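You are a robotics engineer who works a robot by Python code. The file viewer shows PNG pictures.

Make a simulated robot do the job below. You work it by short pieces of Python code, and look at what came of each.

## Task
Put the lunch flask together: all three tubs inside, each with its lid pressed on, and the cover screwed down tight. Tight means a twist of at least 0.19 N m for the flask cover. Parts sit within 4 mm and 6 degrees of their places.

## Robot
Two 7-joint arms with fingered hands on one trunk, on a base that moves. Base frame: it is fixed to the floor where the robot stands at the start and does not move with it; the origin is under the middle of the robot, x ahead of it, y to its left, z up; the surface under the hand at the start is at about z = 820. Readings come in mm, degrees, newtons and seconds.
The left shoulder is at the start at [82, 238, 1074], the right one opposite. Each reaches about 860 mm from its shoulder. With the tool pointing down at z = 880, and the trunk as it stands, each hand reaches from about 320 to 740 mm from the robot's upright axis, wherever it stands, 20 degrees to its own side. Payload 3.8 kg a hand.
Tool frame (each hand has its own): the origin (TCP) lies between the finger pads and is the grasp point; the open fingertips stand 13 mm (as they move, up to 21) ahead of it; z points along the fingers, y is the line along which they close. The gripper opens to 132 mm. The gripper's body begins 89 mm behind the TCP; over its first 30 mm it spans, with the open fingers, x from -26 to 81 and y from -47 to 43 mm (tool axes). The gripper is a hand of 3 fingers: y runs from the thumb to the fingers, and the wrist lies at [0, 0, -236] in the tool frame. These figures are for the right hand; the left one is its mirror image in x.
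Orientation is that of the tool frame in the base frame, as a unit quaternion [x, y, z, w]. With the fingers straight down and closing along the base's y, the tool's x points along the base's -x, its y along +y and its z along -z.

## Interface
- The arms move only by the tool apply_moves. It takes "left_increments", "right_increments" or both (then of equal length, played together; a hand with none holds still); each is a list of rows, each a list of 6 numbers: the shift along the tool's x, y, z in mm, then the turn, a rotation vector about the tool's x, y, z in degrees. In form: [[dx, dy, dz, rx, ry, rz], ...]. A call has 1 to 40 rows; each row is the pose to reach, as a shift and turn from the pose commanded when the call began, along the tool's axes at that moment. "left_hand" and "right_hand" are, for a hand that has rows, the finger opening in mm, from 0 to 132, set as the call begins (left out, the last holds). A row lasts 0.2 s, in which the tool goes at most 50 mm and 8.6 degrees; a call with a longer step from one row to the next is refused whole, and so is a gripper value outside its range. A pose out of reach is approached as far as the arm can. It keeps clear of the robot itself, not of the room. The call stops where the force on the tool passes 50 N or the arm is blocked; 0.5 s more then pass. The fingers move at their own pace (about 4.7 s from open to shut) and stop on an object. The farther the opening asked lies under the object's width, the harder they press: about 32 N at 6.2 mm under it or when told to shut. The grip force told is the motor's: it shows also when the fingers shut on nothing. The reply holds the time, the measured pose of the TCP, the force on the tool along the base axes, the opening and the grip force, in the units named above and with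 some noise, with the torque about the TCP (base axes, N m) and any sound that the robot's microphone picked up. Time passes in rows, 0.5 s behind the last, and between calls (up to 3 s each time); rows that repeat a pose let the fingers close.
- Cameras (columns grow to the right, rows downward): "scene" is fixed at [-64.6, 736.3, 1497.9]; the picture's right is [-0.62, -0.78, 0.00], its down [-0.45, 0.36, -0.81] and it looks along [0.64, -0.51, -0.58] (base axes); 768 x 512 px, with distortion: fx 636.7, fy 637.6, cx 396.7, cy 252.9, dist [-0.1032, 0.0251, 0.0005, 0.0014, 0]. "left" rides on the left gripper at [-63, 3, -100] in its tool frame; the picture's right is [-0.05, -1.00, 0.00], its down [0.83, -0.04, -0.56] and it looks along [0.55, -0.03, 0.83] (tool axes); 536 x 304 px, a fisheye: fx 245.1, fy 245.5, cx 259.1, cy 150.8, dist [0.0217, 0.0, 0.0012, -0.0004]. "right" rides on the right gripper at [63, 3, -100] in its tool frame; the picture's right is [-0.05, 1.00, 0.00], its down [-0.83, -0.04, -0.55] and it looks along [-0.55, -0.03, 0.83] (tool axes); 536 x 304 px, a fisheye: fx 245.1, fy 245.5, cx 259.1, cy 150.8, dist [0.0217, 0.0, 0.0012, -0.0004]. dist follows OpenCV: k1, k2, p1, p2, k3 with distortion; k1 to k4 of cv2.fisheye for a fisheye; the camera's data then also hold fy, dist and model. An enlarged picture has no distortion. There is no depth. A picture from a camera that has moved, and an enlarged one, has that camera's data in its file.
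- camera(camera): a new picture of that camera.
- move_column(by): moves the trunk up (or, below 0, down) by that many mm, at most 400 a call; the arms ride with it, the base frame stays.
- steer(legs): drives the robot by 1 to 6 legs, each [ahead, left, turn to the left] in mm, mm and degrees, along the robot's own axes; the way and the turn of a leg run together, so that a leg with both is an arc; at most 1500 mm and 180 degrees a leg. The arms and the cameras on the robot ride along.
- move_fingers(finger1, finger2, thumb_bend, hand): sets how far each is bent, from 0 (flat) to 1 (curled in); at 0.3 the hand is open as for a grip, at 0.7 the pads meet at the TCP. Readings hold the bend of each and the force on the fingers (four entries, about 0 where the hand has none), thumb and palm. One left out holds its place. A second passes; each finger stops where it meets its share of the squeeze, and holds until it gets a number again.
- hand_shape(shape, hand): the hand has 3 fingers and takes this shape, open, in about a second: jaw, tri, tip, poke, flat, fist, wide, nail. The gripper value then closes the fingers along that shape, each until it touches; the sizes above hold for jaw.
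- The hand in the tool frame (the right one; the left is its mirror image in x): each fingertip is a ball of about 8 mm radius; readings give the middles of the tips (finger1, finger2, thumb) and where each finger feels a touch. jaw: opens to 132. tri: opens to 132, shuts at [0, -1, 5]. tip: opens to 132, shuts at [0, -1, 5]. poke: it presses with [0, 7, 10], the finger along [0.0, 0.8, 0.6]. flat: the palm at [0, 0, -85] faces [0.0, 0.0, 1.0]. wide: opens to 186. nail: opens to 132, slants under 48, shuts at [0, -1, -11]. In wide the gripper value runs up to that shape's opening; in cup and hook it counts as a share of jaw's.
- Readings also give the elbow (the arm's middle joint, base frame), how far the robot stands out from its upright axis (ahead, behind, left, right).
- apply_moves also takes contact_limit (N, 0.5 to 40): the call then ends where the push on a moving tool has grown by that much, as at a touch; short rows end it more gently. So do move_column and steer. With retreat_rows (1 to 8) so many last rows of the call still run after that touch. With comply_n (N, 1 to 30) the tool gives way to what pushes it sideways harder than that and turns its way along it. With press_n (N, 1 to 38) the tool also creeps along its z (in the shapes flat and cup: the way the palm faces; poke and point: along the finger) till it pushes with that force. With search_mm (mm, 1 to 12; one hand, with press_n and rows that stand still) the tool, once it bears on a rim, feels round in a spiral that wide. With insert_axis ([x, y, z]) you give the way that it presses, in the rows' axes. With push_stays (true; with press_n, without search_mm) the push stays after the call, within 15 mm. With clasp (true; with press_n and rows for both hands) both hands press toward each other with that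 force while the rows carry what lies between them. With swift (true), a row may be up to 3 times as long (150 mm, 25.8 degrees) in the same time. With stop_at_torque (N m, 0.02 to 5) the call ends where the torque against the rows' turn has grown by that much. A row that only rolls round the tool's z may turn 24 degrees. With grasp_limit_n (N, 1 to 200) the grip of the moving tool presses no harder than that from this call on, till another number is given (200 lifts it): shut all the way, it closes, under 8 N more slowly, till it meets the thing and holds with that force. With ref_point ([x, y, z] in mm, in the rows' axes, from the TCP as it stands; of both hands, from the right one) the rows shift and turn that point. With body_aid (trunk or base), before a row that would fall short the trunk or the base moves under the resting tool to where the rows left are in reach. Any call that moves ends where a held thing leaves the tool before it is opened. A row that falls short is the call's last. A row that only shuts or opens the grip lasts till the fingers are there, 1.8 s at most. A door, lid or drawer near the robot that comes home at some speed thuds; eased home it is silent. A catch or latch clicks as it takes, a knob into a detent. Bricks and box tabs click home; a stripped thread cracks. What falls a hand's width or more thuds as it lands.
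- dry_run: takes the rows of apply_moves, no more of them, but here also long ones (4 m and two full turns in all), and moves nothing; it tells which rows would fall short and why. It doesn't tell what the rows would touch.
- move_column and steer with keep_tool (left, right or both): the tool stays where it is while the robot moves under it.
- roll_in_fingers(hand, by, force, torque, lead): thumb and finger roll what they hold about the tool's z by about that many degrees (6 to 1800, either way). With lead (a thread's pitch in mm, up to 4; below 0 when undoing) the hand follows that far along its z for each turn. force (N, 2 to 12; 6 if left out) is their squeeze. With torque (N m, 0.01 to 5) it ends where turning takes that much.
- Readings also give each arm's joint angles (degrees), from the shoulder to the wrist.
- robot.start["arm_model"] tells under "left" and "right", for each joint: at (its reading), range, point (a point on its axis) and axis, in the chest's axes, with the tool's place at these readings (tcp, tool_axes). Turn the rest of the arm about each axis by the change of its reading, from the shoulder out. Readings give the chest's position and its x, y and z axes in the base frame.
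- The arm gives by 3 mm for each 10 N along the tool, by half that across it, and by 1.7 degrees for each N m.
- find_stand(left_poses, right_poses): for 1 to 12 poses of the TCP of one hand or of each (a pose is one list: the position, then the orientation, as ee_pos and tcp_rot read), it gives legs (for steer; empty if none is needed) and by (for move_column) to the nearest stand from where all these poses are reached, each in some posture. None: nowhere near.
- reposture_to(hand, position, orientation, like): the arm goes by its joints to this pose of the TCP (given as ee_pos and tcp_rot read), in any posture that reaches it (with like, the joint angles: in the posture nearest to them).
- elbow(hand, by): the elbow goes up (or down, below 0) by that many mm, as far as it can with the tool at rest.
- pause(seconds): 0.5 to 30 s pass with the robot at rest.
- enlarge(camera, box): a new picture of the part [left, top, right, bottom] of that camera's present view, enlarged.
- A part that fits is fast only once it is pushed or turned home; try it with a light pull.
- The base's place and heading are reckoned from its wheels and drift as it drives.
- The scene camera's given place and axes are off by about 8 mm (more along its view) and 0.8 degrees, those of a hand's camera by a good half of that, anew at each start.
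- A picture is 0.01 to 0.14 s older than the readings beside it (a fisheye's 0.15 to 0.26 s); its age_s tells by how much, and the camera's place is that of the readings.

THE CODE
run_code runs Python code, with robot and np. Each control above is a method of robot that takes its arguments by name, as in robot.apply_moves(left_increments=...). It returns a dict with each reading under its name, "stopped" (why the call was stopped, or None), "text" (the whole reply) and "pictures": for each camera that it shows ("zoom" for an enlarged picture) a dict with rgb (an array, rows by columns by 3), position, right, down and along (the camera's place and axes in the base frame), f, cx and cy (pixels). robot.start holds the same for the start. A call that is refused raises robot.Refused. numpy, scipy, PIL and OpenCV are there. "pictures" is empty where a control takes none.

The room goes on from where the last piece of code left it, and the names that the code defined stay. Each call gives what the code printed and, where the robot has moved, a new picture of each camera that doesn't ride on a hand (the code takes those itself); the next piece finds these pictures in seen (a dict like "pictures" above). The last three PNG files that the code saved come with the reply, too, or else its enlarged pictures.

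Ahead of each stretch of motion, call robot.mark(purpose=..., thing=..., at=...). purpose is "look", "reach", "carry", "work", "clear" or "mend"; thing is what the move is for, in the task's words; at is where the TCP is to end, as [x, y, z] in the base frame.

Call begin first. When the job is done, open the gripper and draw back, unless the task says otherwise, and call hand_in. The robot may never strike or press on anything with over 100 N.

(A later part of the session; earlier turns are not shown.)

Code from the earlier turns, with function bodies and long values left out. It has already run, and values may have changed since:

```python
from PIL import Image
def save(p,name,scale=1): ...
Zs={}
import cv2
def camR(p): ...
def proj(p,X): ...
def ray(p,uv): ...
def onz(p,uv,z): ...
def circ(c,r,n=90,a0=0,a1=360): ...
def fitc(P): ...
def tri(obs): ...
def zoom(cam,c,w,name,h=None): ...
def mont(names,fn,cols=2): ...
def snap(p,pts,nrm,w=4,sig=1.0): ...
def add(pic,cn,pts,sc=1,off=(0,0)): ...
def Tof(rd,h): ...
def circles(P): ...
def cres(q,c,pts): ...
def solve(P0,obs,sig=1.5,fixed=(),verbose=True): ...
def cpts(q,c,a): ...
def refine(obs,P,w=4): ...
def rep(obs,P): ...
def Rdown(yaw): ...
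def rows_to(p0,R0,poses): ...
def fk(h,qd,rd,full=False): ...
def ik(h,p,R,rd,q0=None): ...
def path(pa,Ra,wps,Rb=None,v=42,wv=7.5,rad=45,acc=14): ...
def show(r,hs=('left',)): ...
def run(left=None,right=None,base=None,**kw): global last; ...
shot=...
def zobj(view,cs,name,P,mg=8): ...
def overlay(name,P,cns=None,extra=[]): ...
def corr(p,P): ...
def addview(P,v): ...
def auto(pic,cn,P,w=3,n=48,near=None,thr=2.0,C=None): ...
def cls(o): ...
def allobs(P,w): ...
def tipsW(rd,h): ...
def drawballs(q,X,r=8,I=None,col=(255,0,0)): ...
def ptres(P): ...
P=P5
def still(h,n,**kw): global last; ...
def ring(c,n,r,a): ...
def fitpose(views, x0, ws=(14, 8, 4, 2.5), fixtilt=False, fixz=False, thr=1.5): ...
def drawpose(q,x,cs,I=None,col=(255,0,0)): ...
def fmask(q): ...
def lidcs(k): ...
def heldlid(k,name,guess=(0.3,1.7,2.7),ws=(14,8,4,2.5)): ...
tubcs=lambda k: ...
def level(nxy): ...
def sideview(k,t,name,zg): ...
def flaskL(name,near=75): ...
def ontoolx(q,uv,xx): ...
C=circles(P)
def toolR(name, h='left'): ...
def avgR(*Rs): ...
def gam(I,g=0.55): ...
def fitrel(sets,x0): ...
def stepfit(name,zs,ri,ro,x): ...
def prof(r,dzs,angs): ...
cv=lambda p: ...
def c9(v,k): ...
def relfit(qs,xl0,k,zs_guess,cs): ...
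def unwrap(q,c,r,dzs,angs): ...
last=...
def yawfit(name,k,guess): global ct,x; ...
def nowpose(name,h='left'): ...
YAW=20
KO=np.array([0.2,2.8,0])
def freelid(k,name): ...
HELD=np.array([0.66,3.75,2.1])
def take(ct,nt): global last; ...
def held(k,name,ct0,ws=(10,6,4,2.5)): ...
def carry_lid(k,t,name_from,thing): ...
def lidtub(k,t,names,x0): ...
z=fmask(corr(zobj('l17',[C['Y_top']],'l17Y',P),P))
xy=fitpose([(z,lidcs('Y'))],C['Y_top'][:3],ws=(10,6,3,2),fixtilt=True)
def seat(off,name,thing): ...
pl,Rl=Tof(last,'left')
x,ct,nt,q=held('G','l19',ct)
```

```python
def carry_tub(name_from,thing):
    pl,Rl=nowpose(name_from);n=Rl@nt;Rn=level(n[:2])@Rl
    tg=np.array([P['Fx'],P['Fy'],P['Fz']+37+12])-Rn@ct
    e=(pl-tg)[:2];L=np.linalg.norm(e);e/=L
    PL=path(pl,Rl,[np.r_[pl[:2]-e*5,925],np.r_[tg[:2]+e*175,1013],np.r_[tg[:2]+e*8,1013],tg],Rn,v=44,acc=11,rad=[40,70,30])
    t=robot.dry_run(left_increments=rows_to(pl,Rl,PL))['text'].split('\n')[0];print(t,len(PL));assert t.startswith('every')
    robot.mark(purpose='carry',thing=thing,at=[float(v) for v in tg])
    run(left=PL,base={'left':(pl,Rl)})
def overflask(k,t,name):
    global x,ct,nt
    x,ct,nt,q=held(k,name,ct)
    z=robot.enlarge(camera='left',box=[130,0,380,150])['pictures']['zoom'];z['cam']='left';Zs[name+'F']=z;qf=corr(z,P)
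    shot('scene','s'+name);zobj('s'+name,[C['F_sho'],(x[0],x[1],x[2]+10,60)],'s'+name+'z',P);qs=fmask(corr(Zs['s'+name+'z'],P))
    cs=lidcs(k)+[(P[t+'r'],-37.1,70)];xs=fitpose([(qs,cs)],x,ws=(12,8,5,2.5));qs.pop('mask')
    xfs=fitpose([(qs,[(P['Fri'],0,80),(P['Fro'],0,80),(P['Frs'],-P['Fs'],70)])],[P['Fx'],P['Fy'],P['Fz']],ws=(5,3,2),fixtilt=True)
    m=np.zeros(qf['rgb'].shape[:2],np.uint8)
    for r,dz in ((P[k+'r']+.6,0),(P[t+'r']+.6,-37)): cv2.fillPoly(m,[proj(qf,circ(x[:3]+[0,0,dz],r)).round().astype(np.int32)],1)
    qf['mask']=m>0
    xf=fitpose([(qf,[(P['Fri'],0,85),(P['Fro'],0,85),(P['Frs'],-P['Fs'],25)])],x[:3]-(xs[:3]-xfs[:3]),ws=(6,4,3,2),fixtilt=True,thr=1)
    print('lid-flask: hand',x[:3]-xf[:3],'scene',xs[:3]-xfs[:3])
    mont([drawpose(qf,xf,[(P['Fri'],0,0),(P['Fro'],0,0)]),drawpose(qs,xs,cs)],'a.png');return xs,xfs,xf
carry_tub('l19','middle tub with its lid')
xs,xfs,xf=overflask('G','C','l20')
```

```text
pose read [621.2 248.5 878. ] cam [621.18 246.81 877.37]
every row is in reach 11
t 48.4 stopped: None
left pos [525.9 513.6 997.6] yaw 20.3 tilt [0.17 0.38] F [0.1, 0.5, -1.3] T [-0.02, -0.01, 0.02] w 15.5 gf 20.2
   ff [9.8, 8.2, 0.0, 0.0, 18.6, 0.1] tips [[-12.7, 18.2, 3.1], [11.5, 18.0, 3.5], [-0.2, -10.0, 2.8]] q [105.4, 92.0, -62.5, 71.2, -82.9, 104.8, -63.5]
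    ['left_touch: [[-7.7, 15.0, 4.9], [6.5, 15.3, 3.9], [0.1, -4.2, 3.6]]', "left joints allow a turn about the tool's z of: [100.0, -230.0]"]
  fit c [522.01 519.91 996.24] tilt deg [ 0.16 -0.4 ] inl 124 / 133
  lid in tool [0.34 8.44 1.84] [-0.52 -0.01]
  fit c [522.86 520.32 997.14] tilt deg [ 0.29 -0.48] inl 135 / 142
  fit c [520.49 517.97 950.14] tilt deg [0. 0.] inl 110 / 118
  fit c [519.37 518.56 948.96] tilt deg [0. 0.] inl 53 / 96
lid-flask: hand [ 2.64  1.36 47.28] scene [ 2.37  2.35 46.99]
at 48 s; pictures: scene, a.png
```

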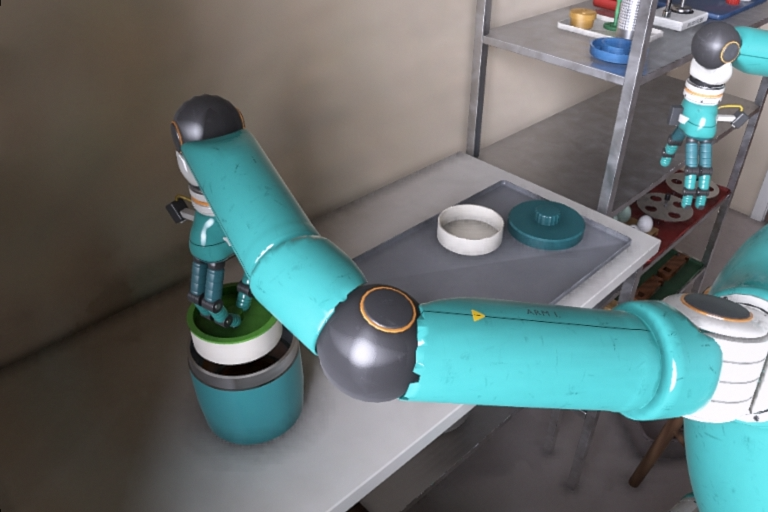

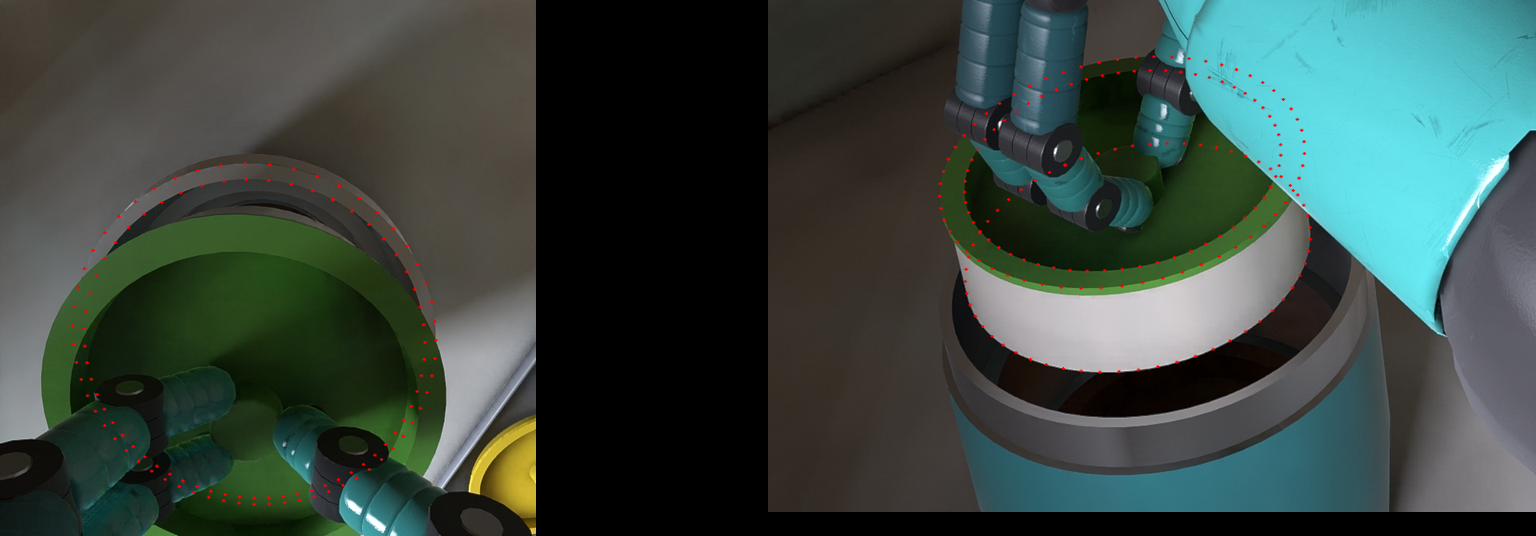

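```python
def lower(off,tilt,travel,name,thing,first=25):
    pl,Rl=nowpose(name);d=np.array([-off[0],-off[1],0]);Rn=level(np.radians(tilt))@Rl
    robot.mark(purpose='carry',thing=thing,at=[float(v) for v in pl+d-[0,0,travel]])
    run(left=path(pl,Rl,[pl+d-[0,0,first],pl+d-[0,0,travel-8]],Rn,v=13,acc=6),base={'left':(pl,Rl)})
    assert last['stopped'] is None and abs(last['left_force'][2])<4
    p2=pl+d-[0,0,travel-8]
    run(left=[(p2-[0,0,z],Rn) for z in (2.5,4.8,6.7,8.2,9.5,10.8,12,13)],base={'left':(p2,Rn)},contact_limit=4)
lower([2.4,2.0],[0.22,-0.44],93.1,'l20','middle tub with its lid')
x,ct,nt,q=held('G','l21',ct)
def inside(name,k,dz_guess):
    zoom('left',(120,115),110,name+'a');zoom('left',(370,130),110,name+'b');zoom('left',(250,245),110,name+'c');zoom('left',(250,55),110,name+'d')
    qq=[corr(Zs[name+s],P) for s in 'abcd'];cs=[(P['Fri'],0,None),(P['Fro'],0,80)]
    for q_ in qq: fmask(q_)
    xl=fitpose([(q_,lidcs(k)) for q_ in qq],x,ws=(4,2.5),thr=0.6)
    for q_ in qq: q_.pop('mask')
    xf=fitpose([(q_,cs) for q_ in qq],xl[:3]+[0,0,dz_guess],ws=(16,10,5,3),thr=1,fixtilt=True);print('lid - rim',xl[:3]-xf[:3])
    mont([drawpose(q_,xf,cs,I=gam(q_['rgb'],.7)) for q_ in qq],'b.png',2);save(Zs[name],'a.png',2)
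inside('l21','G',46)
```

```text
pose read [525.9 513.6 997.6] cam [525.1  511.91 998.15]
t 50.4 stopped: None
left pos [524.2 510.6 913.8] yaw 20.3 tilt [ 0.64 -0.35] F [-0.2, -1.0, -0.8] T [0.0, 0.01, 0.01] w 15.5 gf 20.4
   ff [9.7, 8.2, 0.1, 0.0, 18.5, 0.0] tips [[-12.7, 18.2, 3.1], [11.5, 18.0, 3.5], [-0.2, -10.0, 2.8]] q [94.1, 94.2, -64.0, 78.2, -80.1, 91.5, -61.3]
    ['left_touch: [[-8.2, 15.1, 5.1], [6.5, 14.9, 3.7], [-0.6, -4.5, 3.7]]', "left joints allow a turn about the tool's z of: [110.0, -230.0]"]
t 52.1 stopped: stopped in row 6 (left hand): the force on the tool changed by as much as was asked; the commanded pose now lies on the row's line, as far along as the tool got
left pos [522.5 509.  909.1] yaw 20.3 tilt [ 0.62 -0.24] F [-0.4, -0.2, 0.7] T [0.03, 0.02, 0.02] w 15.5 gf 20.1
   ff [10.7, 8.2, 0.1, 0.0, 18.8, 0.1] tips [[-12.7, 18.2, 3.1], [11.5, 18.0, 3.5], [-0.2, -10.0, 2.8]] q [93.4, 94.1, -64.1, 78.4, -80.2, 90.6, -61.3]
    ['left_touch: [[-7.9, 15.0, 5.5], [8.0, 14.9, 4.3], [-0.1, -4.0, 4.2]]', "left joints allow a turn about the tool's z of: [110.0, -230.0]", "stopped in row 6 (left hand): the force on the tool changed by as much as was asked; the commanded pose now lies on the row's line, as far along as the tool got"]
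  fit c [518.99 515.31 905.97] tilt deg [0.16 0.1 ] inl 130 / 134
  lid in tool [0.29 8.34 1.8 ] [-0.63 -0.34]
  fit c [518.95 515.27 906.09] tilt deg [0.1 0.1] inl 130 / 135
  fit c [518.95 515.63 951.9 ] tilt deg [0. 0.] inl 23 / 47
lid - rim [ -0.    -0.36 -45.81]
at 52 s; pictures: scene, b.png, a.png
```

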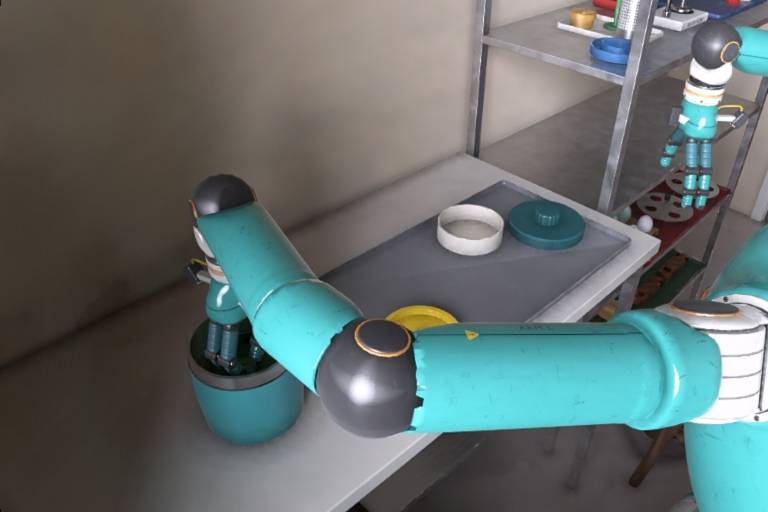

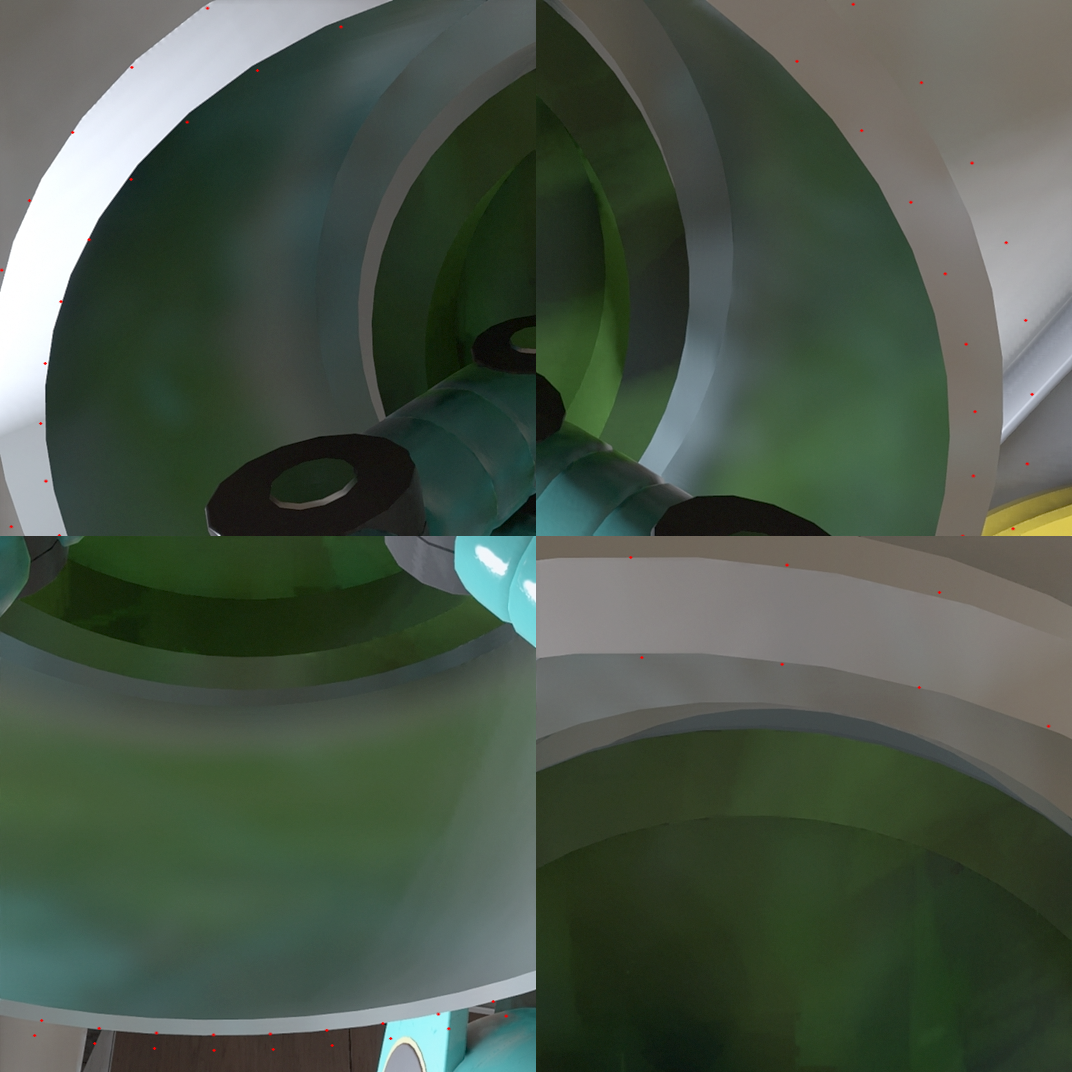

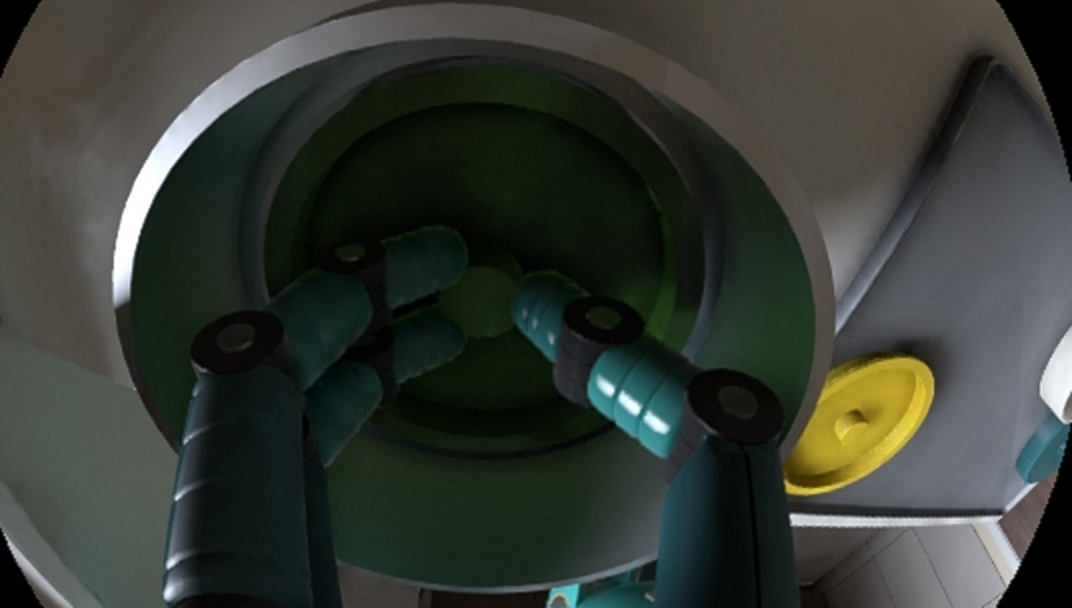

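```python
qa,qb,qc,qd=[corr(Zs['l21'+s],P) for s in 'abcd'];A_=np.array
rim=[(qa,[(45,405),(70,275),(138,165),(260,62),(62,520)]),(qb,A_([(780,60),(880,185),(935,315),(950,435)])-[536,0]),(qc,A_([(50,1005),(240,1020),(450,992)])-[0,536]),(qd,A_([(640,653),(850,672),(1000,712)])-[536,536])]
s1i=[(qa,[(500,52),(430,115),(378,205),(358,310),(370,395)]),(qd,A_([(600,720),(740,702)])-[536,536])]
s1o=[(qa,[(400,70),(345,150)]),(qb,A_([(690,70),(724,170),(733,260),(720,370)])-[536,0]),(qc,A_([(240,708),(100,688),(400,690)])-[0,536])]
xr,e=fitrel([(rim,P['Fri'],0)],[519,516,949]);print(xr,e,A_([518.95,515.27,906.09])-xr)
xr,e=fitrel([(s1i,P['Fr1'],0),(s1o,P['Fri'],0)],[519,516,903]);print(xr,e,A_([518.95,515.27,906.09])-xr)
xf=fitpose([(q_,[(P['Fri'],0,None),(P['Fro'],0,80),(P['Fri'],-P['F1'],-120),(P['Fr1'],-P['F1'],70)]) for q_ in (qa,qb,qc,qd)],xr+[0,0,P['F1']],ws=(4,3,2),thr=.7,fixtilt=True);print(A_([518.95,515.27,906.09])-xf[:3])
qs=corr(Zs['sl20z'],P)
for hh in (36,37,38,39,40):
    u,nn=cpts(qs,(xs[0]-hh*xs[3],xs[1]-hh*xs[4],xs[2]-hh,P['Cr']),np.radians(np.arange(130,190,3.)));s,st=snap(qs,u,nn,10);print(hh,np.median(np.sum((s-u)*nn,1)))
```

```text
[518.65 516.58 950.14] 0.7737334339057825 [  0.3   -1.31 -44.05]
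[518.61 516.59 903.76] 2.8308166424503973 [ 0.34 -1.32  2.33]
  fit c [518.55 516.61 950.19] tilt deg [0. 0.] inl 94 / 135
[  0.4   -1.34 -44.1 ]
36 -1.9999999999999951
37 0.2500000000000261
38 2.6249999999999973
39 5.000000000000002
40 7.250000000000007
at 52 s; pictures: none, as the robot has not moved
```

```python
pl,Rl=nowpose('l21');ey=Rl[:,1]
robot.mark(purpose='clear',thing='middle tub with its lid',at=[float(v) for v in pl+[0,0,72]])
PL=[(pl+ey*s+[0,0,z],Rl) for s,z in ((1.2,0),(3,0.2),(4.6,1),(4.8,5),(4.8,16),(4.8,35),(4.8,57),(4.8,72))]
run(left=PL,base={'left':(pl,Rl)},left_hand=22)
save(shot('left','l22'),'a.png',2)
q=fmask(corr(zobj('l22',[C['F_top']],'l22z',P),P));xl=fitpose([(q,lidcs('G'))],[520,517,906],ws=(10,6,3,2),thr=.7);xf=fitpose([(q,[(P['Fri'],0,None),(P['Fro'],0,None)])],xl[:3]+[-.4,1.3,44.1],ws=(5,3,2),fixtilt=True);print(xl[:3]-xf[:3])
```

```text
pose read [522.5 509.  909.1] cam [522.2  507.56 907.8 ]
t 54.1 stopped: None
left pos [519.8 514.2 980.4] yaw 20.3 tilt [ 0.64 -0.35] F [0.1, 0.6, -0.3] T [-0.02, -0.01, 0.03] w 22.5 gf 0.0
   ff [0.0, 0.1, 0.0, 0.1, 0.0, 0.1] tips [[-12.7, 18.9, 4.6], [12.7, 18.9, 4.4], [-0.7, -20.0, 3.4]] q [100.6, 93.8, -60.3, 73.9, -81.6, 101.8, -63.0]
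    ["left joints allow a turn about the tool's z of: [110.0, -230.0]"]
  fit c [518.83 520.27 907.36] tilt deg [ 0.15 -0.05] inl 128 / 138
  fit c [519.47 522.01 951.57] tilt deg [0. 0.] inl 41 / 88
[ -0.63  -1.74 -44.21]
at 54 s; pictures: scene, a.png
```

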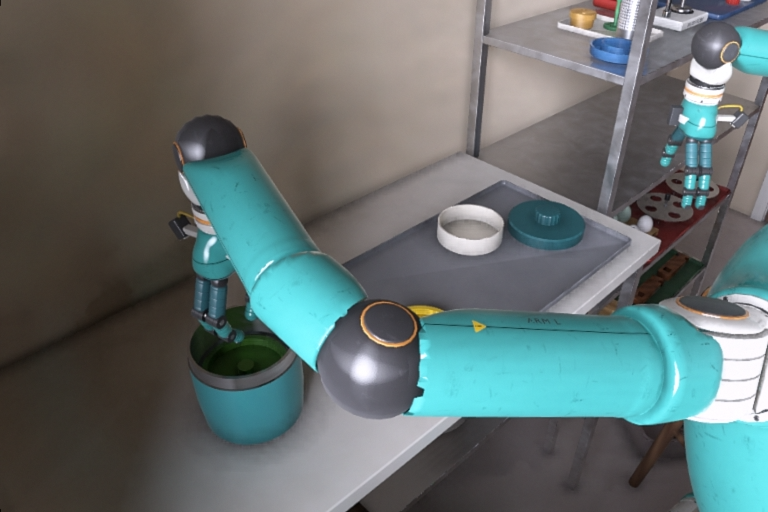

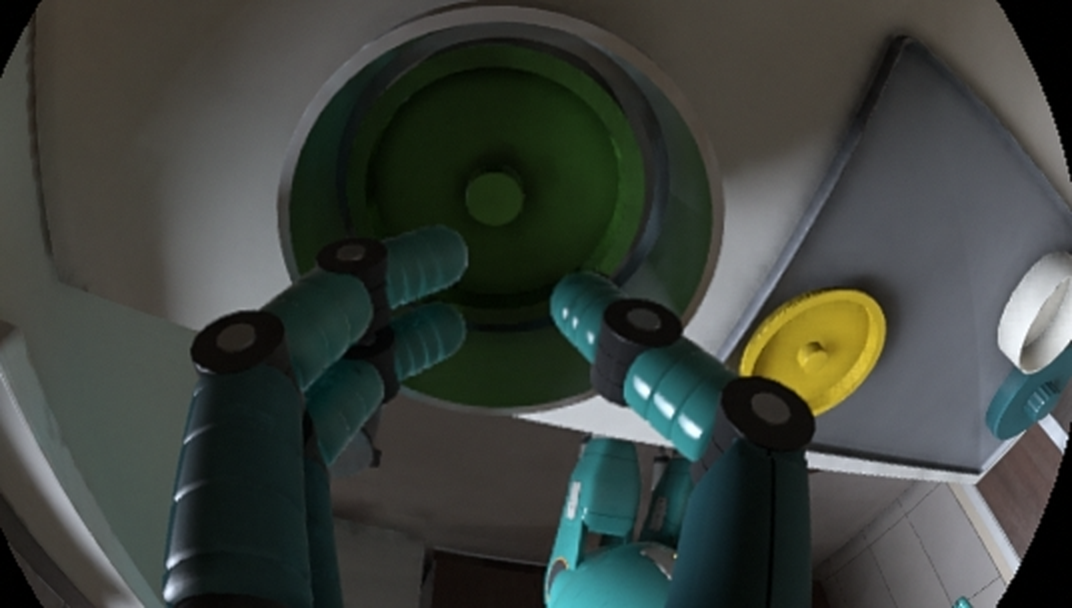

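```python
pts=A_([(290,210),(330,105),(420,37),(500,21),(600,42),(680,115),(712,210),(690,315),(500,408),(440,403)])/2-.25
c0=fitrel([([(corr(Zs['l22'],P),pts)],P['Fri'],0)],[519,518,951])[0]
xf=fitpose([(q,[(P['Fri'],0,None),(P['Fro'],0,None)])],c0,ws=(4,3,2),fixtilt=True);print('green - rim',xl[:3]-xf[:3])
pl,Rl=nowpose('l22');Rg=Rdown(YAW)
tg=np.array([P['Yx'],P['Yy'],868])-Rg@KO
PL=path(pl,Rl,[[500,390,985],[tg[0],tg[1]+5,920],tg],Rg,v=48,acc=14,rad=[60,50])
t=robot.dry_run(left_increments=rows_to(pl,Rl,PL))['text'].split('\n')[0];print(t,len(PL));assert t.startswith('every')
robot.mark(purpose='reach',thing='lid of the large tub',at=[float(tg[0]),float(tg[1]),841.])
run(left=PL,base={'left':(pl,Rl)},left_hand=27)
x,ct,nt,q=freelid('Y','l23');Image.fromarray(drawpose(q,x,lidcs('Y'))).save('a.png')
shot('scene','s23');qs=corr(zobj('s23',[C['F_sho'],C['F_top']],'s23z',P),P)
xfs=fitpose([(qs,[(P['Fri'],0,None),(P['Fro'],0,80),(P['Frs'],-P['Fs'],70)])],[P['Fx'],P['Fy'],P['Fz']],ws=(5,3,2),fixtilt=True)
Image.fromarray(gam(qs['rgb'],.7)).save('b.png')
```

```text
fit c [520.8  518.11 951.57] tilt deg [0. 0.] inl 131 / 134
green - rim [ -1.97   2.16 -44.21]
  pose read [519.8 514.2 980.4] cam [521.44 513.62 980.63]
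every row is in reach 10
t 56.4 stopped: None
left pos [480.1 246.4 867.4] yaw 19.8 tilt [-0.04  0.23] F [-0.6, 0.2, 1.0] T [-0.01, -0.01, 0.03] w 26.0 gf 0.1
   ff [0.0, 0.0, 0.0, 0.0, 0.0, 0.1] tips [[-11.5, 19.9, 6.2], [12.5, 20.9, 6.5], [0.8, -22.1, 3.2]] q [97.4, 77.9, -64.1, 112.4, -85.8, 89.7, -12.5]
    ["left joints allow a turn about the tool's z of: [160.0, -180.0]"]
  fit c [478.73 248.5  835.52] tilt deg [-0.02 -0.02] inl 135 / 142
  lid in tool [ 0.25  3.54 30.08] [-0.06  0.13]
  fit c [519.88 518.18 950.72] tilt deg [0. 0.] inl 159 / 170
at 56 s; pictures: scene, a.png, b.png
```

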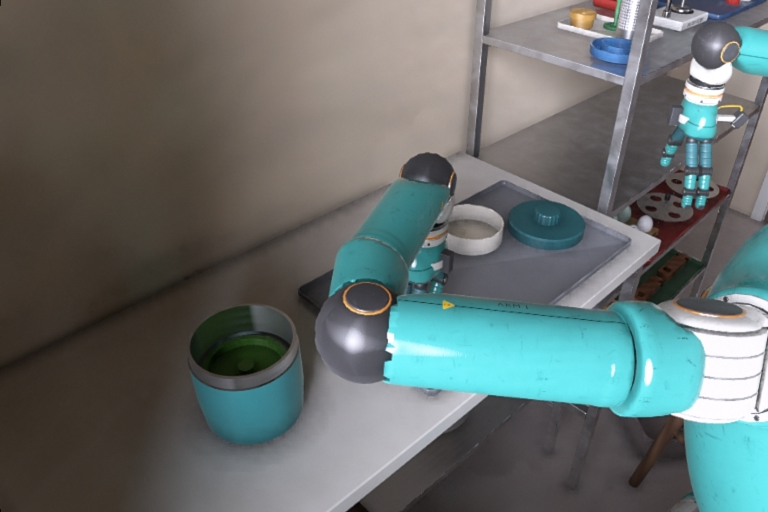

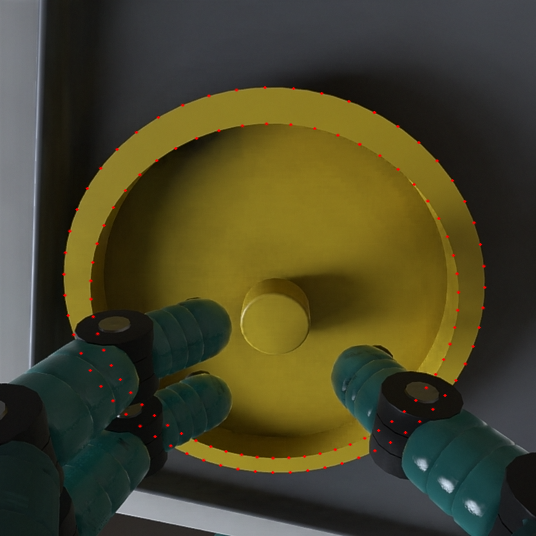

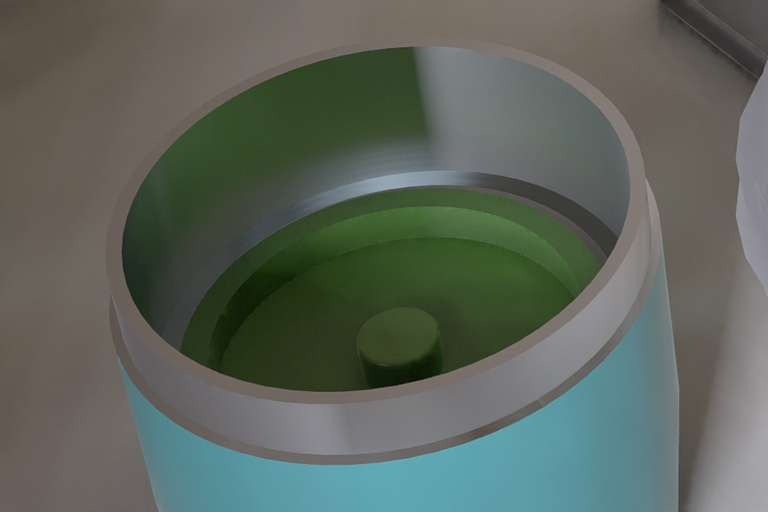

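```python
m=np.ones(qs['rgb'].shape[:2],np.uint8);cv2.fillPoly(m,[proj(qs,circ(xfs[:3],P['Fri']-2)).round().astype(np.int32)],0);qs['mask']=m>0
xg=fitpose([(qs,lidcs('G')+[(P['Gr']-P['lw'],-12.02,-70)])],xfs[:3]+[-2,2.1,-44.2],ws=(4,3,2),thr=.6,fixtilt=True,fixz=True);print('green-rim scene',xg[:3]-xfs[:3])
q14=corr(Zs['l14'],P)
pts=A_([(293,215),(335,108),(420,45),(510,26),(600,43),(685,112),(720,215),(695,322),(500,413),(440,405)])/2-.25
c0=fitrel([([(q14,pts)],P['Fri'],0)],[519,518,951])[0]
xf=fitpose([(q14,[(P['Fri'],0,None),(P['Fro'],0,90),(P['Fr1'],-P['F1'],None)])],c0,ws=(2,1.5),fixtilt=True,thr=.8)
xo=fitpose([(q14,lidcs('O')+[(10.85,-1.2,None)])],xf[:3]+[0,0,-83.2],ws=(3,2,1.5),fixtilt=True,fixz=True,thr=.8);print('orange-rim',xo[:3]-xf[:3])
I=drawpose(q14,xo,lidcs('O'),I=gam(q14['rgb'],.6));Image.fromarray(gam(q14['rgb'],.6)[0:160,170:340]).resize((1020,960),Image.BICUBIC).save('a.png')
```

```text
fit c [518.39 520.26 906.52] tilt deg [0. 0.] inl 110 / 120
green-rim scene [ -1.49   2.07 -44.2 ]
  fit c [519.03 517.74 953.5 ] tilt deg [0. 0.] inl 203 / 216
  fit c [519.53 517.74 870.3 ] tilt deg [0. 0.] inl 257 / 265
orange-rim [  0.49  -0.   -83.2 ]
at 56 s; pictures: a.png
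```

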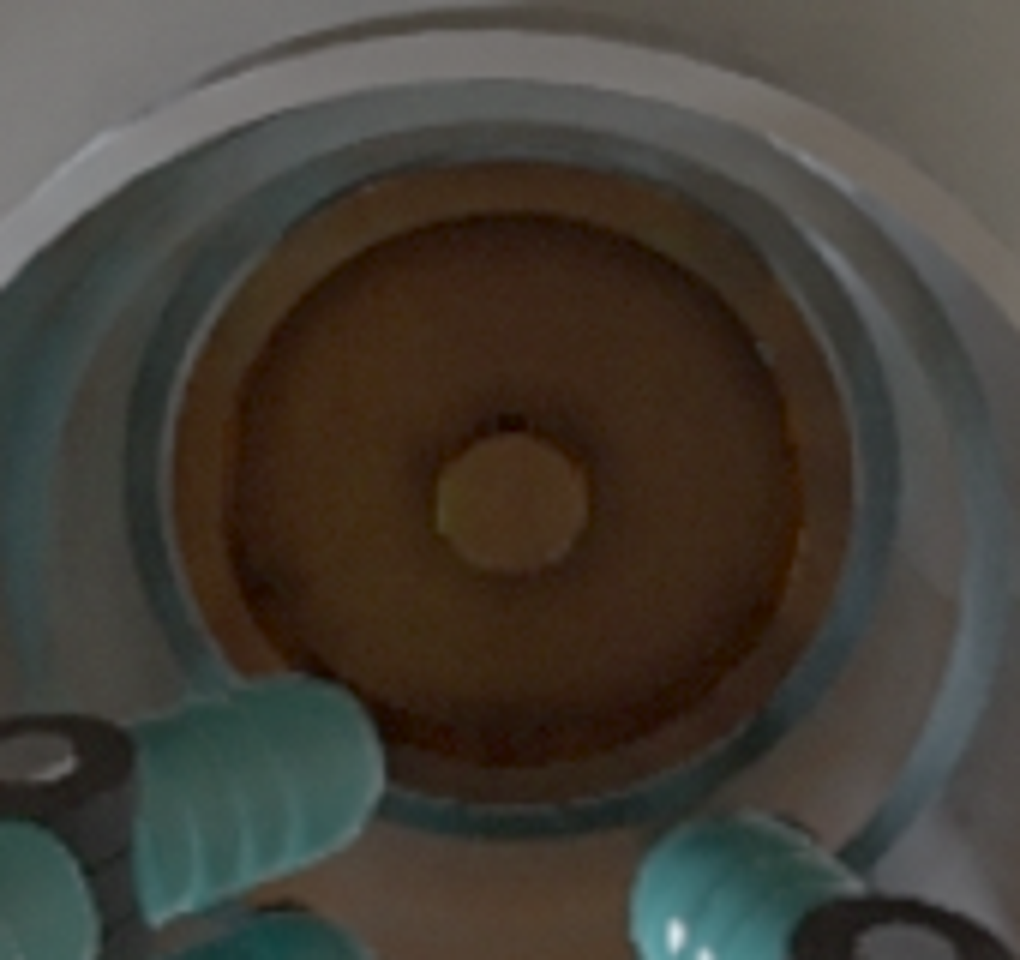

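```python
d=ct-HELD+[0,0,-0.9];rv=np.degrees([nt[1],-nt[0],0])*0.8
rows=[[float(v) for v in np.r_[d[:2]*a,d[2]-b*d[2],rv*a]] for a,b in ((.45,.78),(.85,.48),(1,.22),(1,.07),(1,0))]
last=robot.apply_moves(left_increments=rows);show(last)
if 'left_touch' not in last: still('left',1,press_n=2.5)
still('left',2,left_hand=0,press_n=3,grasp_limit_n=20)
x,ct,nt,q=freelid('Y','l24');Image.fromarray(drawpose(q,x,lidcs('Y'))).save('a.png')
```

```text
t 57.6 stopped: None
left pos [479.9 248.1 841.7] yaw 19.8 tilt [-0.04  0.23] F [-0.5, 0.3, 2.8] T [0.04, 0.01, 0.01] w 26.4 gf 0.1
   ff [0.9, 2.1, 0.0, 0.1, 0.0, 0.0] tips [[-11.5, 19.9, 6.2], [12.6, 21.3, 4.5], [0.8, -22.1, 3.2]] q [94.7, 77.2, -65.1, 112.4, -88.5, 87.1, -12.5]
    ['left_touch: [[-12.5, 19.9, 15.1], [12.7, 20.0, 15.6], -]', "left joints allow a turn about the tool's z of: [160.0, -180.0]"]
t 59.3 stopped: None
left pos [480.3 246.5 841.4] yaw 19.8 tilt [-0.04  0.23] F [-0.3, -0.1, 2.9] T [0.06, 0.08, 0.01] w 14.1 gf 19.9
   ff [7.5, 12.1, 0.0, 0.0, 18.2, 0.0] tips [[-12.7, 9.7, 3.5], [12.4, 12.3, 5.2], [-1.0, -16.9, 3.3]] q [94.7, 77.1, -65.1, 112.3, -88.6, 87.1, -12.5]
    ['left_mean force: [0.52, 0.28, 1.19]', 'left_touch: [[-6.5, 6.6, 4.9], [8.7, 7.6, 6.8], [-0.1, -12.3, 3.4]]', 'right_mean force: [0.25, -0.19, 0.33]', "left joints allow a turn about the tool's z of: [160.0, -180.0]"]
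  fit c [478.36 247.41 839.46] tilt deg [-0.03  0.06] inl 134 / 142
  lid in tool [1.49 0.76 2.05] [-0.07  0.21]
at 59 s; pictures: scene, a.png
```

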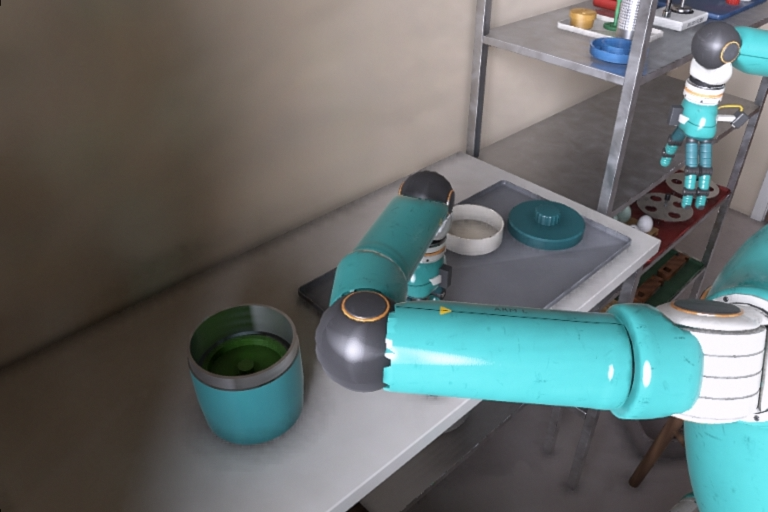

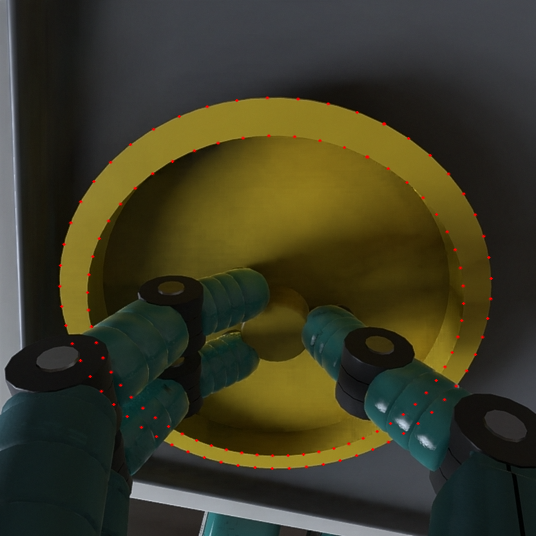

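```python
carry_lid('Y','B','l24','lid of the large tub')
x,ct,nt,q=held('Y','l25',ct)
ql=corr(Zs['l25z'],P)
shot('scene','s25f');zobj('s25f',[C['B_bot'],(x[0],x[1],x[2]+10,63)],'s25',P)
shot('right','r25');zobj('r25',[C['B_bot'],(x[0],x[1],x[2]+10,63)],'r25z',P)
xl=lidtub('Y','B',['r25z'],x[:3])
save(Zs['s25'],'b.png');save(Zs['l25z'],'c.png')
```

```text
pose read [480.3 246.5 841.4] cam [479.96 247.26 841.53]
t 62.2 stopped: None
left pos [637.5  -6.6 883.2] yaw 19.8 tilt [-0.04  0.23] F [0.4, 0.2, -0.7] T [0.02, 0.02, 0.02] w 14.1 gf 20.4
   ff [7.6, 10.2, 0.0, 0.0, 17.5, 0.0] tips [[-11.5, 9.9, 5.7], [12.4, 12.3, 5.2], [-1.0, -16.9, 3.3]] q [118.0, 20.6, -69.5, 39.6, -93.0, 94.5, -26.0]
    ['left_touch: [[-6.9, 6.8, 5.1], [8.5, 7.9, 4.6], [-0.1, -11.7, 3.9]]', "left joints allow a turn about the tool's z of: [140.0, -200.0]"]
  fit c [636.48  -7.84 881.92] tilt deg [-0.2   0.38] inl 126 / 133
  lid in tool [1.51 0.88 2.05] [0.04 0.57]
  fit c [637.9   -8.1  859.71] tilt deg [0. 0.] inl 110 / 115
  fit c [637.54  -8.32 880.46] tilt deg [0. 0.] inl 134 / 187
lid-tub [ 0.46 -0.18 20.76]
at 62 s; pictures: scene, a.png, b.png, c.png
```

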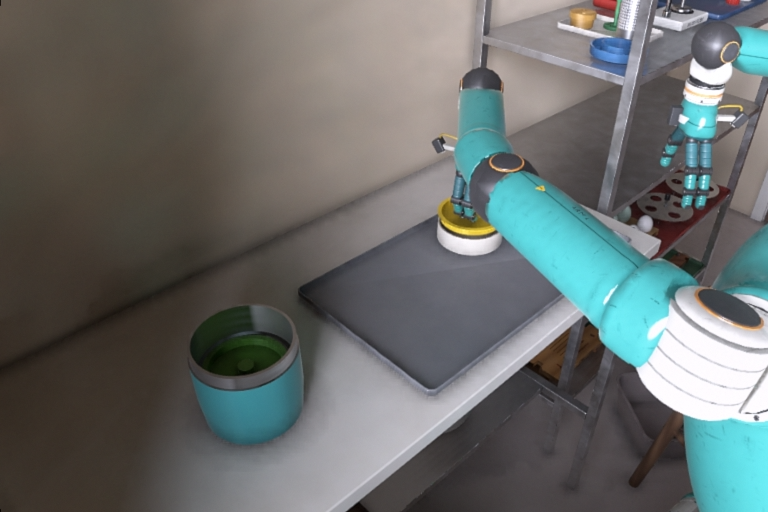

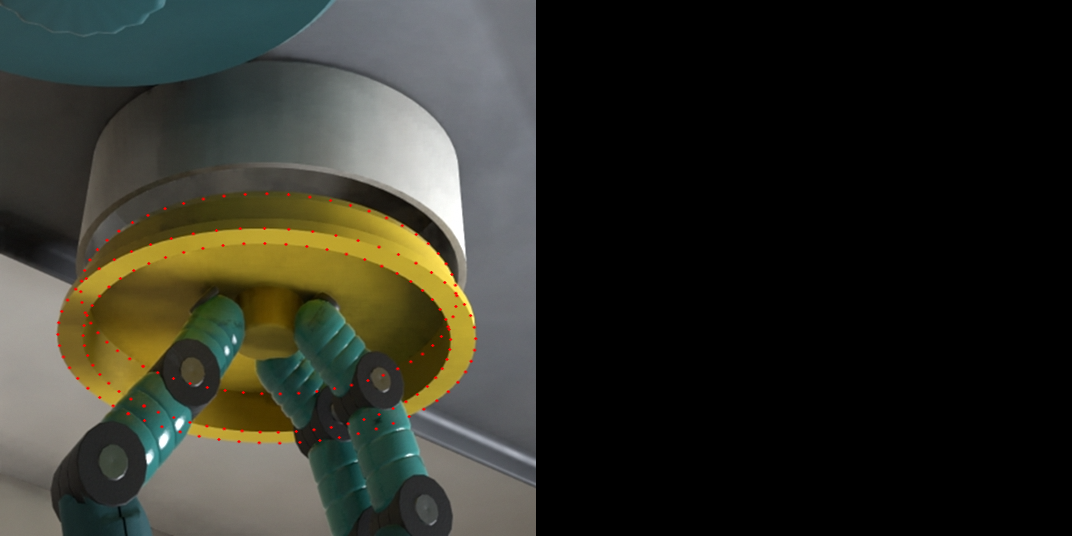

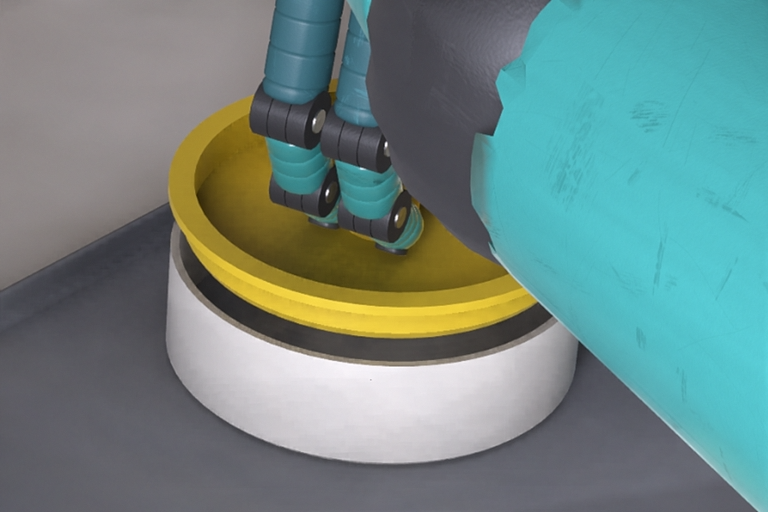

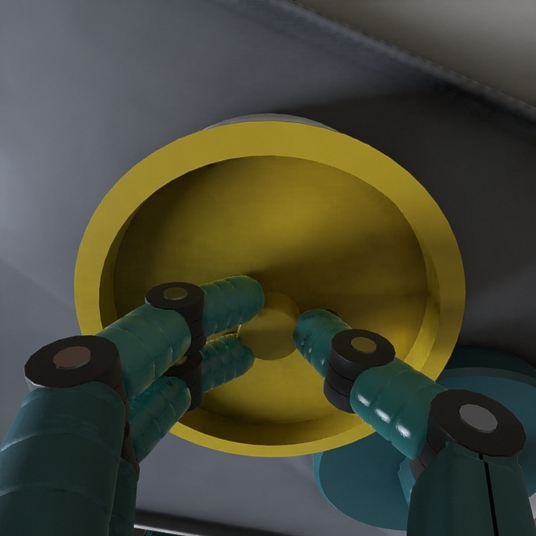

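```python
xl=lidtub('Y','B',['s25','r25z'],xl[:3]);off=xl[:3]-C['B_top'][:3]
import os
if np.hypot(*off[:2])<1.5:
    ok=seat(off,'l25','lid of the large tub')
    shot('right','r26');zobj('r26',[C['B_bot'],C['B_top']],'r26z',P);save(Zs['r26z'],'a.png',1.3)
```

```text
fit c [637.08  -8.12 859.71] tilt deg [0. 0.] inl 109 / 110
  fit c [637.9   -8.1  859.71] tilt deg [0. 0.] inl 110 / 115
  fit c [637.42  -8.6  880.7 ] tilt deg [0. 0.] inl 213 / 315
lid-tub [ 0.33 -0.46 21.  ]
  pose read [637.5  -6.6 883.2] cam [638.2   -8.12 883.96]
t 64.5 stopped: None
left pos [638.4  -8.3 867.4] yaw 19.8 tilt [-0.04  0.23] F [-0.5, 0.4, 3.7] T [0.01, 0.04, 0.01] w 14.2 gf 20.0
   ff [7.7, 13.3, 0.0, 0.1, 19.5, 0.0] tips [[-12.4, 10.0, 4.2], [12.4, 12.3, 5.2], [-1.0, -16.9, 3.3]] q [116.5, 20.2, -70.1, 39.6, -93.6, 93.0, -26.0]
    ['left_touch: [[-8.1, 7.4, 4.7], [9.2, 7.7, 7.2], [-0.2, -11.4, 4.6]]', "left joints allow a turn about the tool's z of: [140.0, -200.0]"]
went 16.179184622972457 of 16.495106865395883
t 65.9 stopped: None
left pos [638.6  -6.8 864. ] yaw 19.8 tilt [ 0.38 -0.17] F [-0.4, 2.3, 24.4] T [0.0, 0.09, -0.05] w 14.8 gf 20.2
   ff [14.3, 18.5, 0.1, 0.0, 29.6, 0.0] tips [[-12.4, 10.0, 4.2], [12.1, 12.2, 4.7], [-1.0, -16.9, 3.3]] q [116.2, 20.3, -70.1, 39.9, -93.7, 92.4, -25.9]
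    ['left_mean force: [-0.21, 1.55, 19.13]', 'left_touch: [[-7.8, 7.3, 7.5], [11.3, 9.1, 8.5], [1.4, -14.2, 5.7]]', 'right_mean force: [0.02, 0.23, 0.02]', "left joints allow a turn about the tool's z of: [140.0, -200.0]", 'heard: snap']
at 66 s; pictures: scene, a.png
```

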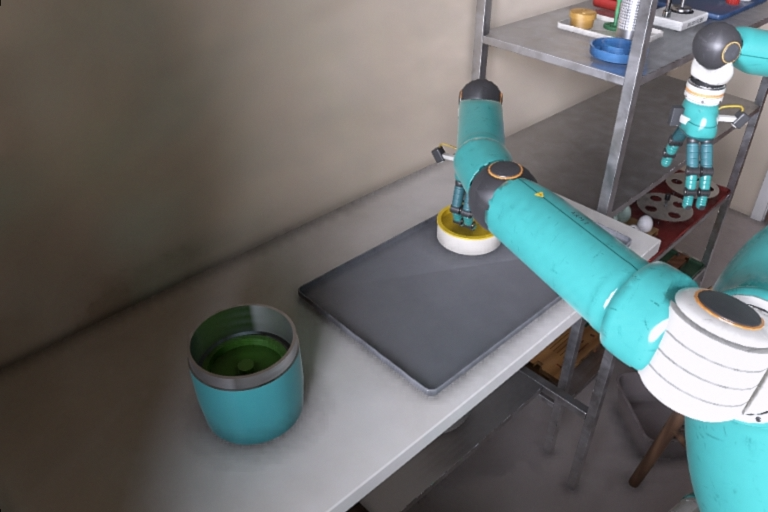

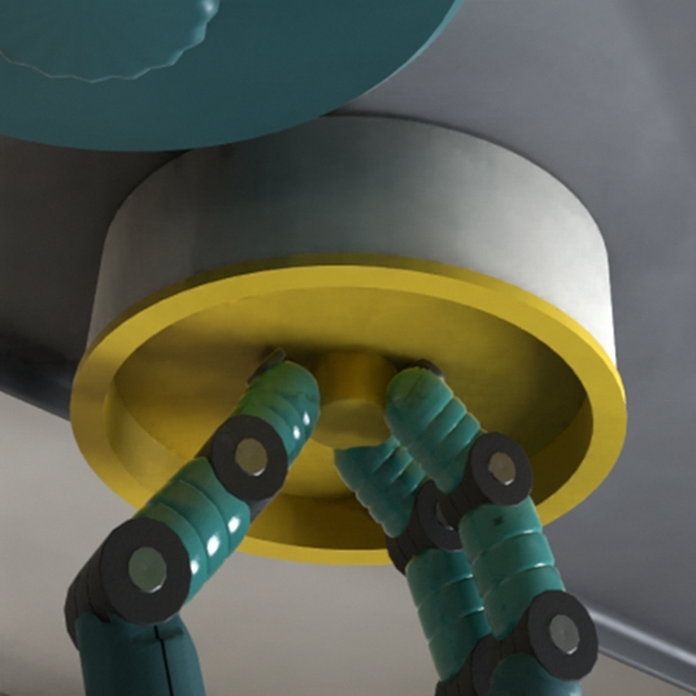

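```python
pl,Rl=Tof(last,'left')
robot.mark(purpose='work',thing='large tub with its lid',at=[float(v) for v in pl+[0,0,14]])
run(left=[(pl+[0,0,z],Rl) for z in (7,16,26)])
x,ct,nt,q=held('Y','l27',ct)
shot('right','r27');zobj('r27',[C['B_bot'],(x[0],x[1],x[2],63)],'r27z',P);save(Zs['r27z'],'c.png',1.3)
qk=corr(Zs['s1K'],P);qk2=corr(Zs['r1K'],P)
for z in (862,865,868): print(z,fitc(onz(qk,A_([(1079,670),(1110,640),(1165,631),(1225,648),(1251,685),(1215,712),(1160,720),(1105,700)])-[768,512],z)),fitc(onz(qk2,[(185,320),(210,287),(260,274),(315,292),(342,325),(315,365),(262,377),(205,355)],z)))
print('base',fitc(onz(qk,A_([(1075,725),(1100,755),(1150,772),(1200,770),(1240,745)])-[768,512],845.5)))
```

```text
t 66.9 stopped: None
left pos [638.3  -7.2 877.6] yaw 19.8 tilt [-0.02  0.11] F [-0.1, 0.2, -1.0] T [0.02, -0.01, 0.03] w 14.3 gf 20.0
   ff [8.3, 10.0, 0.1, 0.1, 18.0, 0.1] tips [[-12.7, 9.8, 4.6], [11.4, 11.6, 4.7], [-1.0, -16.9, 3.3]] q [117.5, 20.5, -69.9, 39.6, -93.1, 93.9, -25.9]
    ['left_touch: [[-7.1, 7.0, 4.3], [7.7, 8.9, 5.4], [0.1, -11.0, 4.0]]', "left joints allow a turn about the tool's z of: [140.0, -200.0]"]
  fit c [637.56  -8.25 875.82] tilt deg [-0.16  0.79] inl 126 / 132
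  lid in tool [1.49 1.1  1.98] [-0.21  0.81]
862 [ 569.77 -151.34   24.94    0.98] [ 568.81 -145.38   24.58    0.48]
865 [ 566.83 -147.22   24.82    0.98] [ 565.69 -147.41   24.25    0.47]
868 [ 563.9  -143.11   24.71    0.98] [ 562.58 -149.44   23.92    0.47]
base [ 567.18 -148.13   24.38    0.24]
at 67 s; pictures: scene, c.png
```

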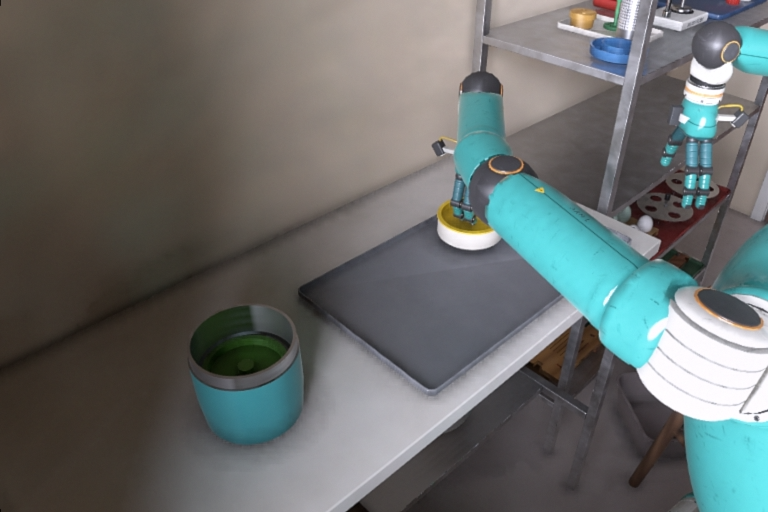

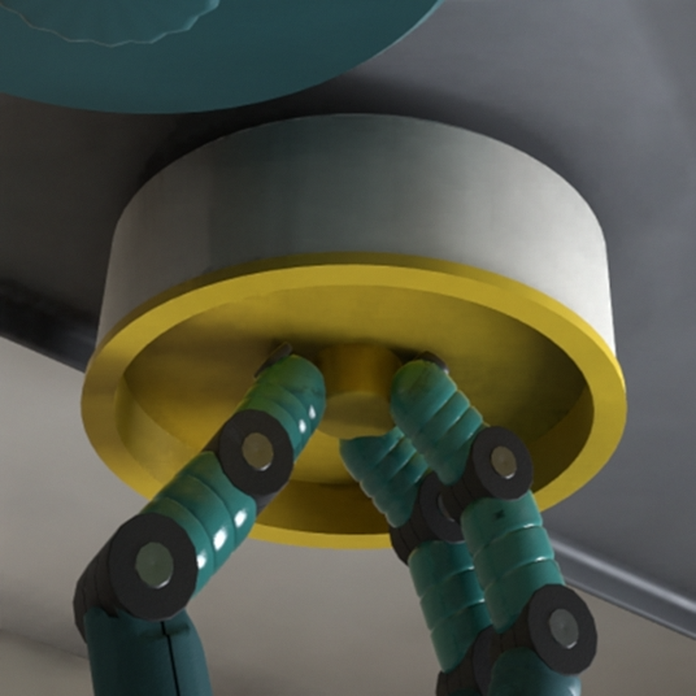

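```python
P['Fx'],P['Fy'],P['Fz']=519.9,518.1,950.6;C=circles(P)
carry_tub('l27','large tub with its lid')
xs,xfs,xf=overflask('Y','B','l28')
```

```text
pose read [638.3  -7.2 877.6] cam [639.24  -8.68 877.84]
every row is in reach 17
t 70.7 stopped: None
left pos [520.8 518.7 998.9] yaw 19.8 tilt [-0.27  0.88] F [-0.2, -1.2, -1.5] T [0.01, -0.02, 0.0] w 14.2 gf 19.9
   ff [8.2, 10.0, 0.0, 0.1, 18.2, 0.1] tips [[-12.7, 9.8, 4.6], [11.4, 11.6, 4.7], [-1.0, -16.9, 3.3]] q [105.3, 92.7, -62.6, 71.1, -83.1, 105.2, -64.8]
    ['left_touch: [[-7.5, 7.2, 4.9], [7.8, 8.2, 5.8], [0.1, -10.8, 3.0]]', "left joints allow a turn about the tool's z of: [100.0, -230.0]"]
  fit c [517.96 520.15 997.54] tilt deg [0.11 0.02] inl 131 / 140
  lid in tool [1.52 1.15 2.05] [-0.29  0.95]
  fit c [519.98 519.28 997.64] tilt deg [ 0.16 -0.01] inl 135 / 137
  fit c [520.38 517.98 950.21] tilt deg [0. 0.] inl 110 / 117
  fit c [518.7  519.22 938.9 ] tilt deg [0. 0.] inl 49 / 72
lid-flask: hand [-0.74  0.93 58.64] scene [-0.4   1.3  47.43]
at 71 s; pictures: scene, a.png
```

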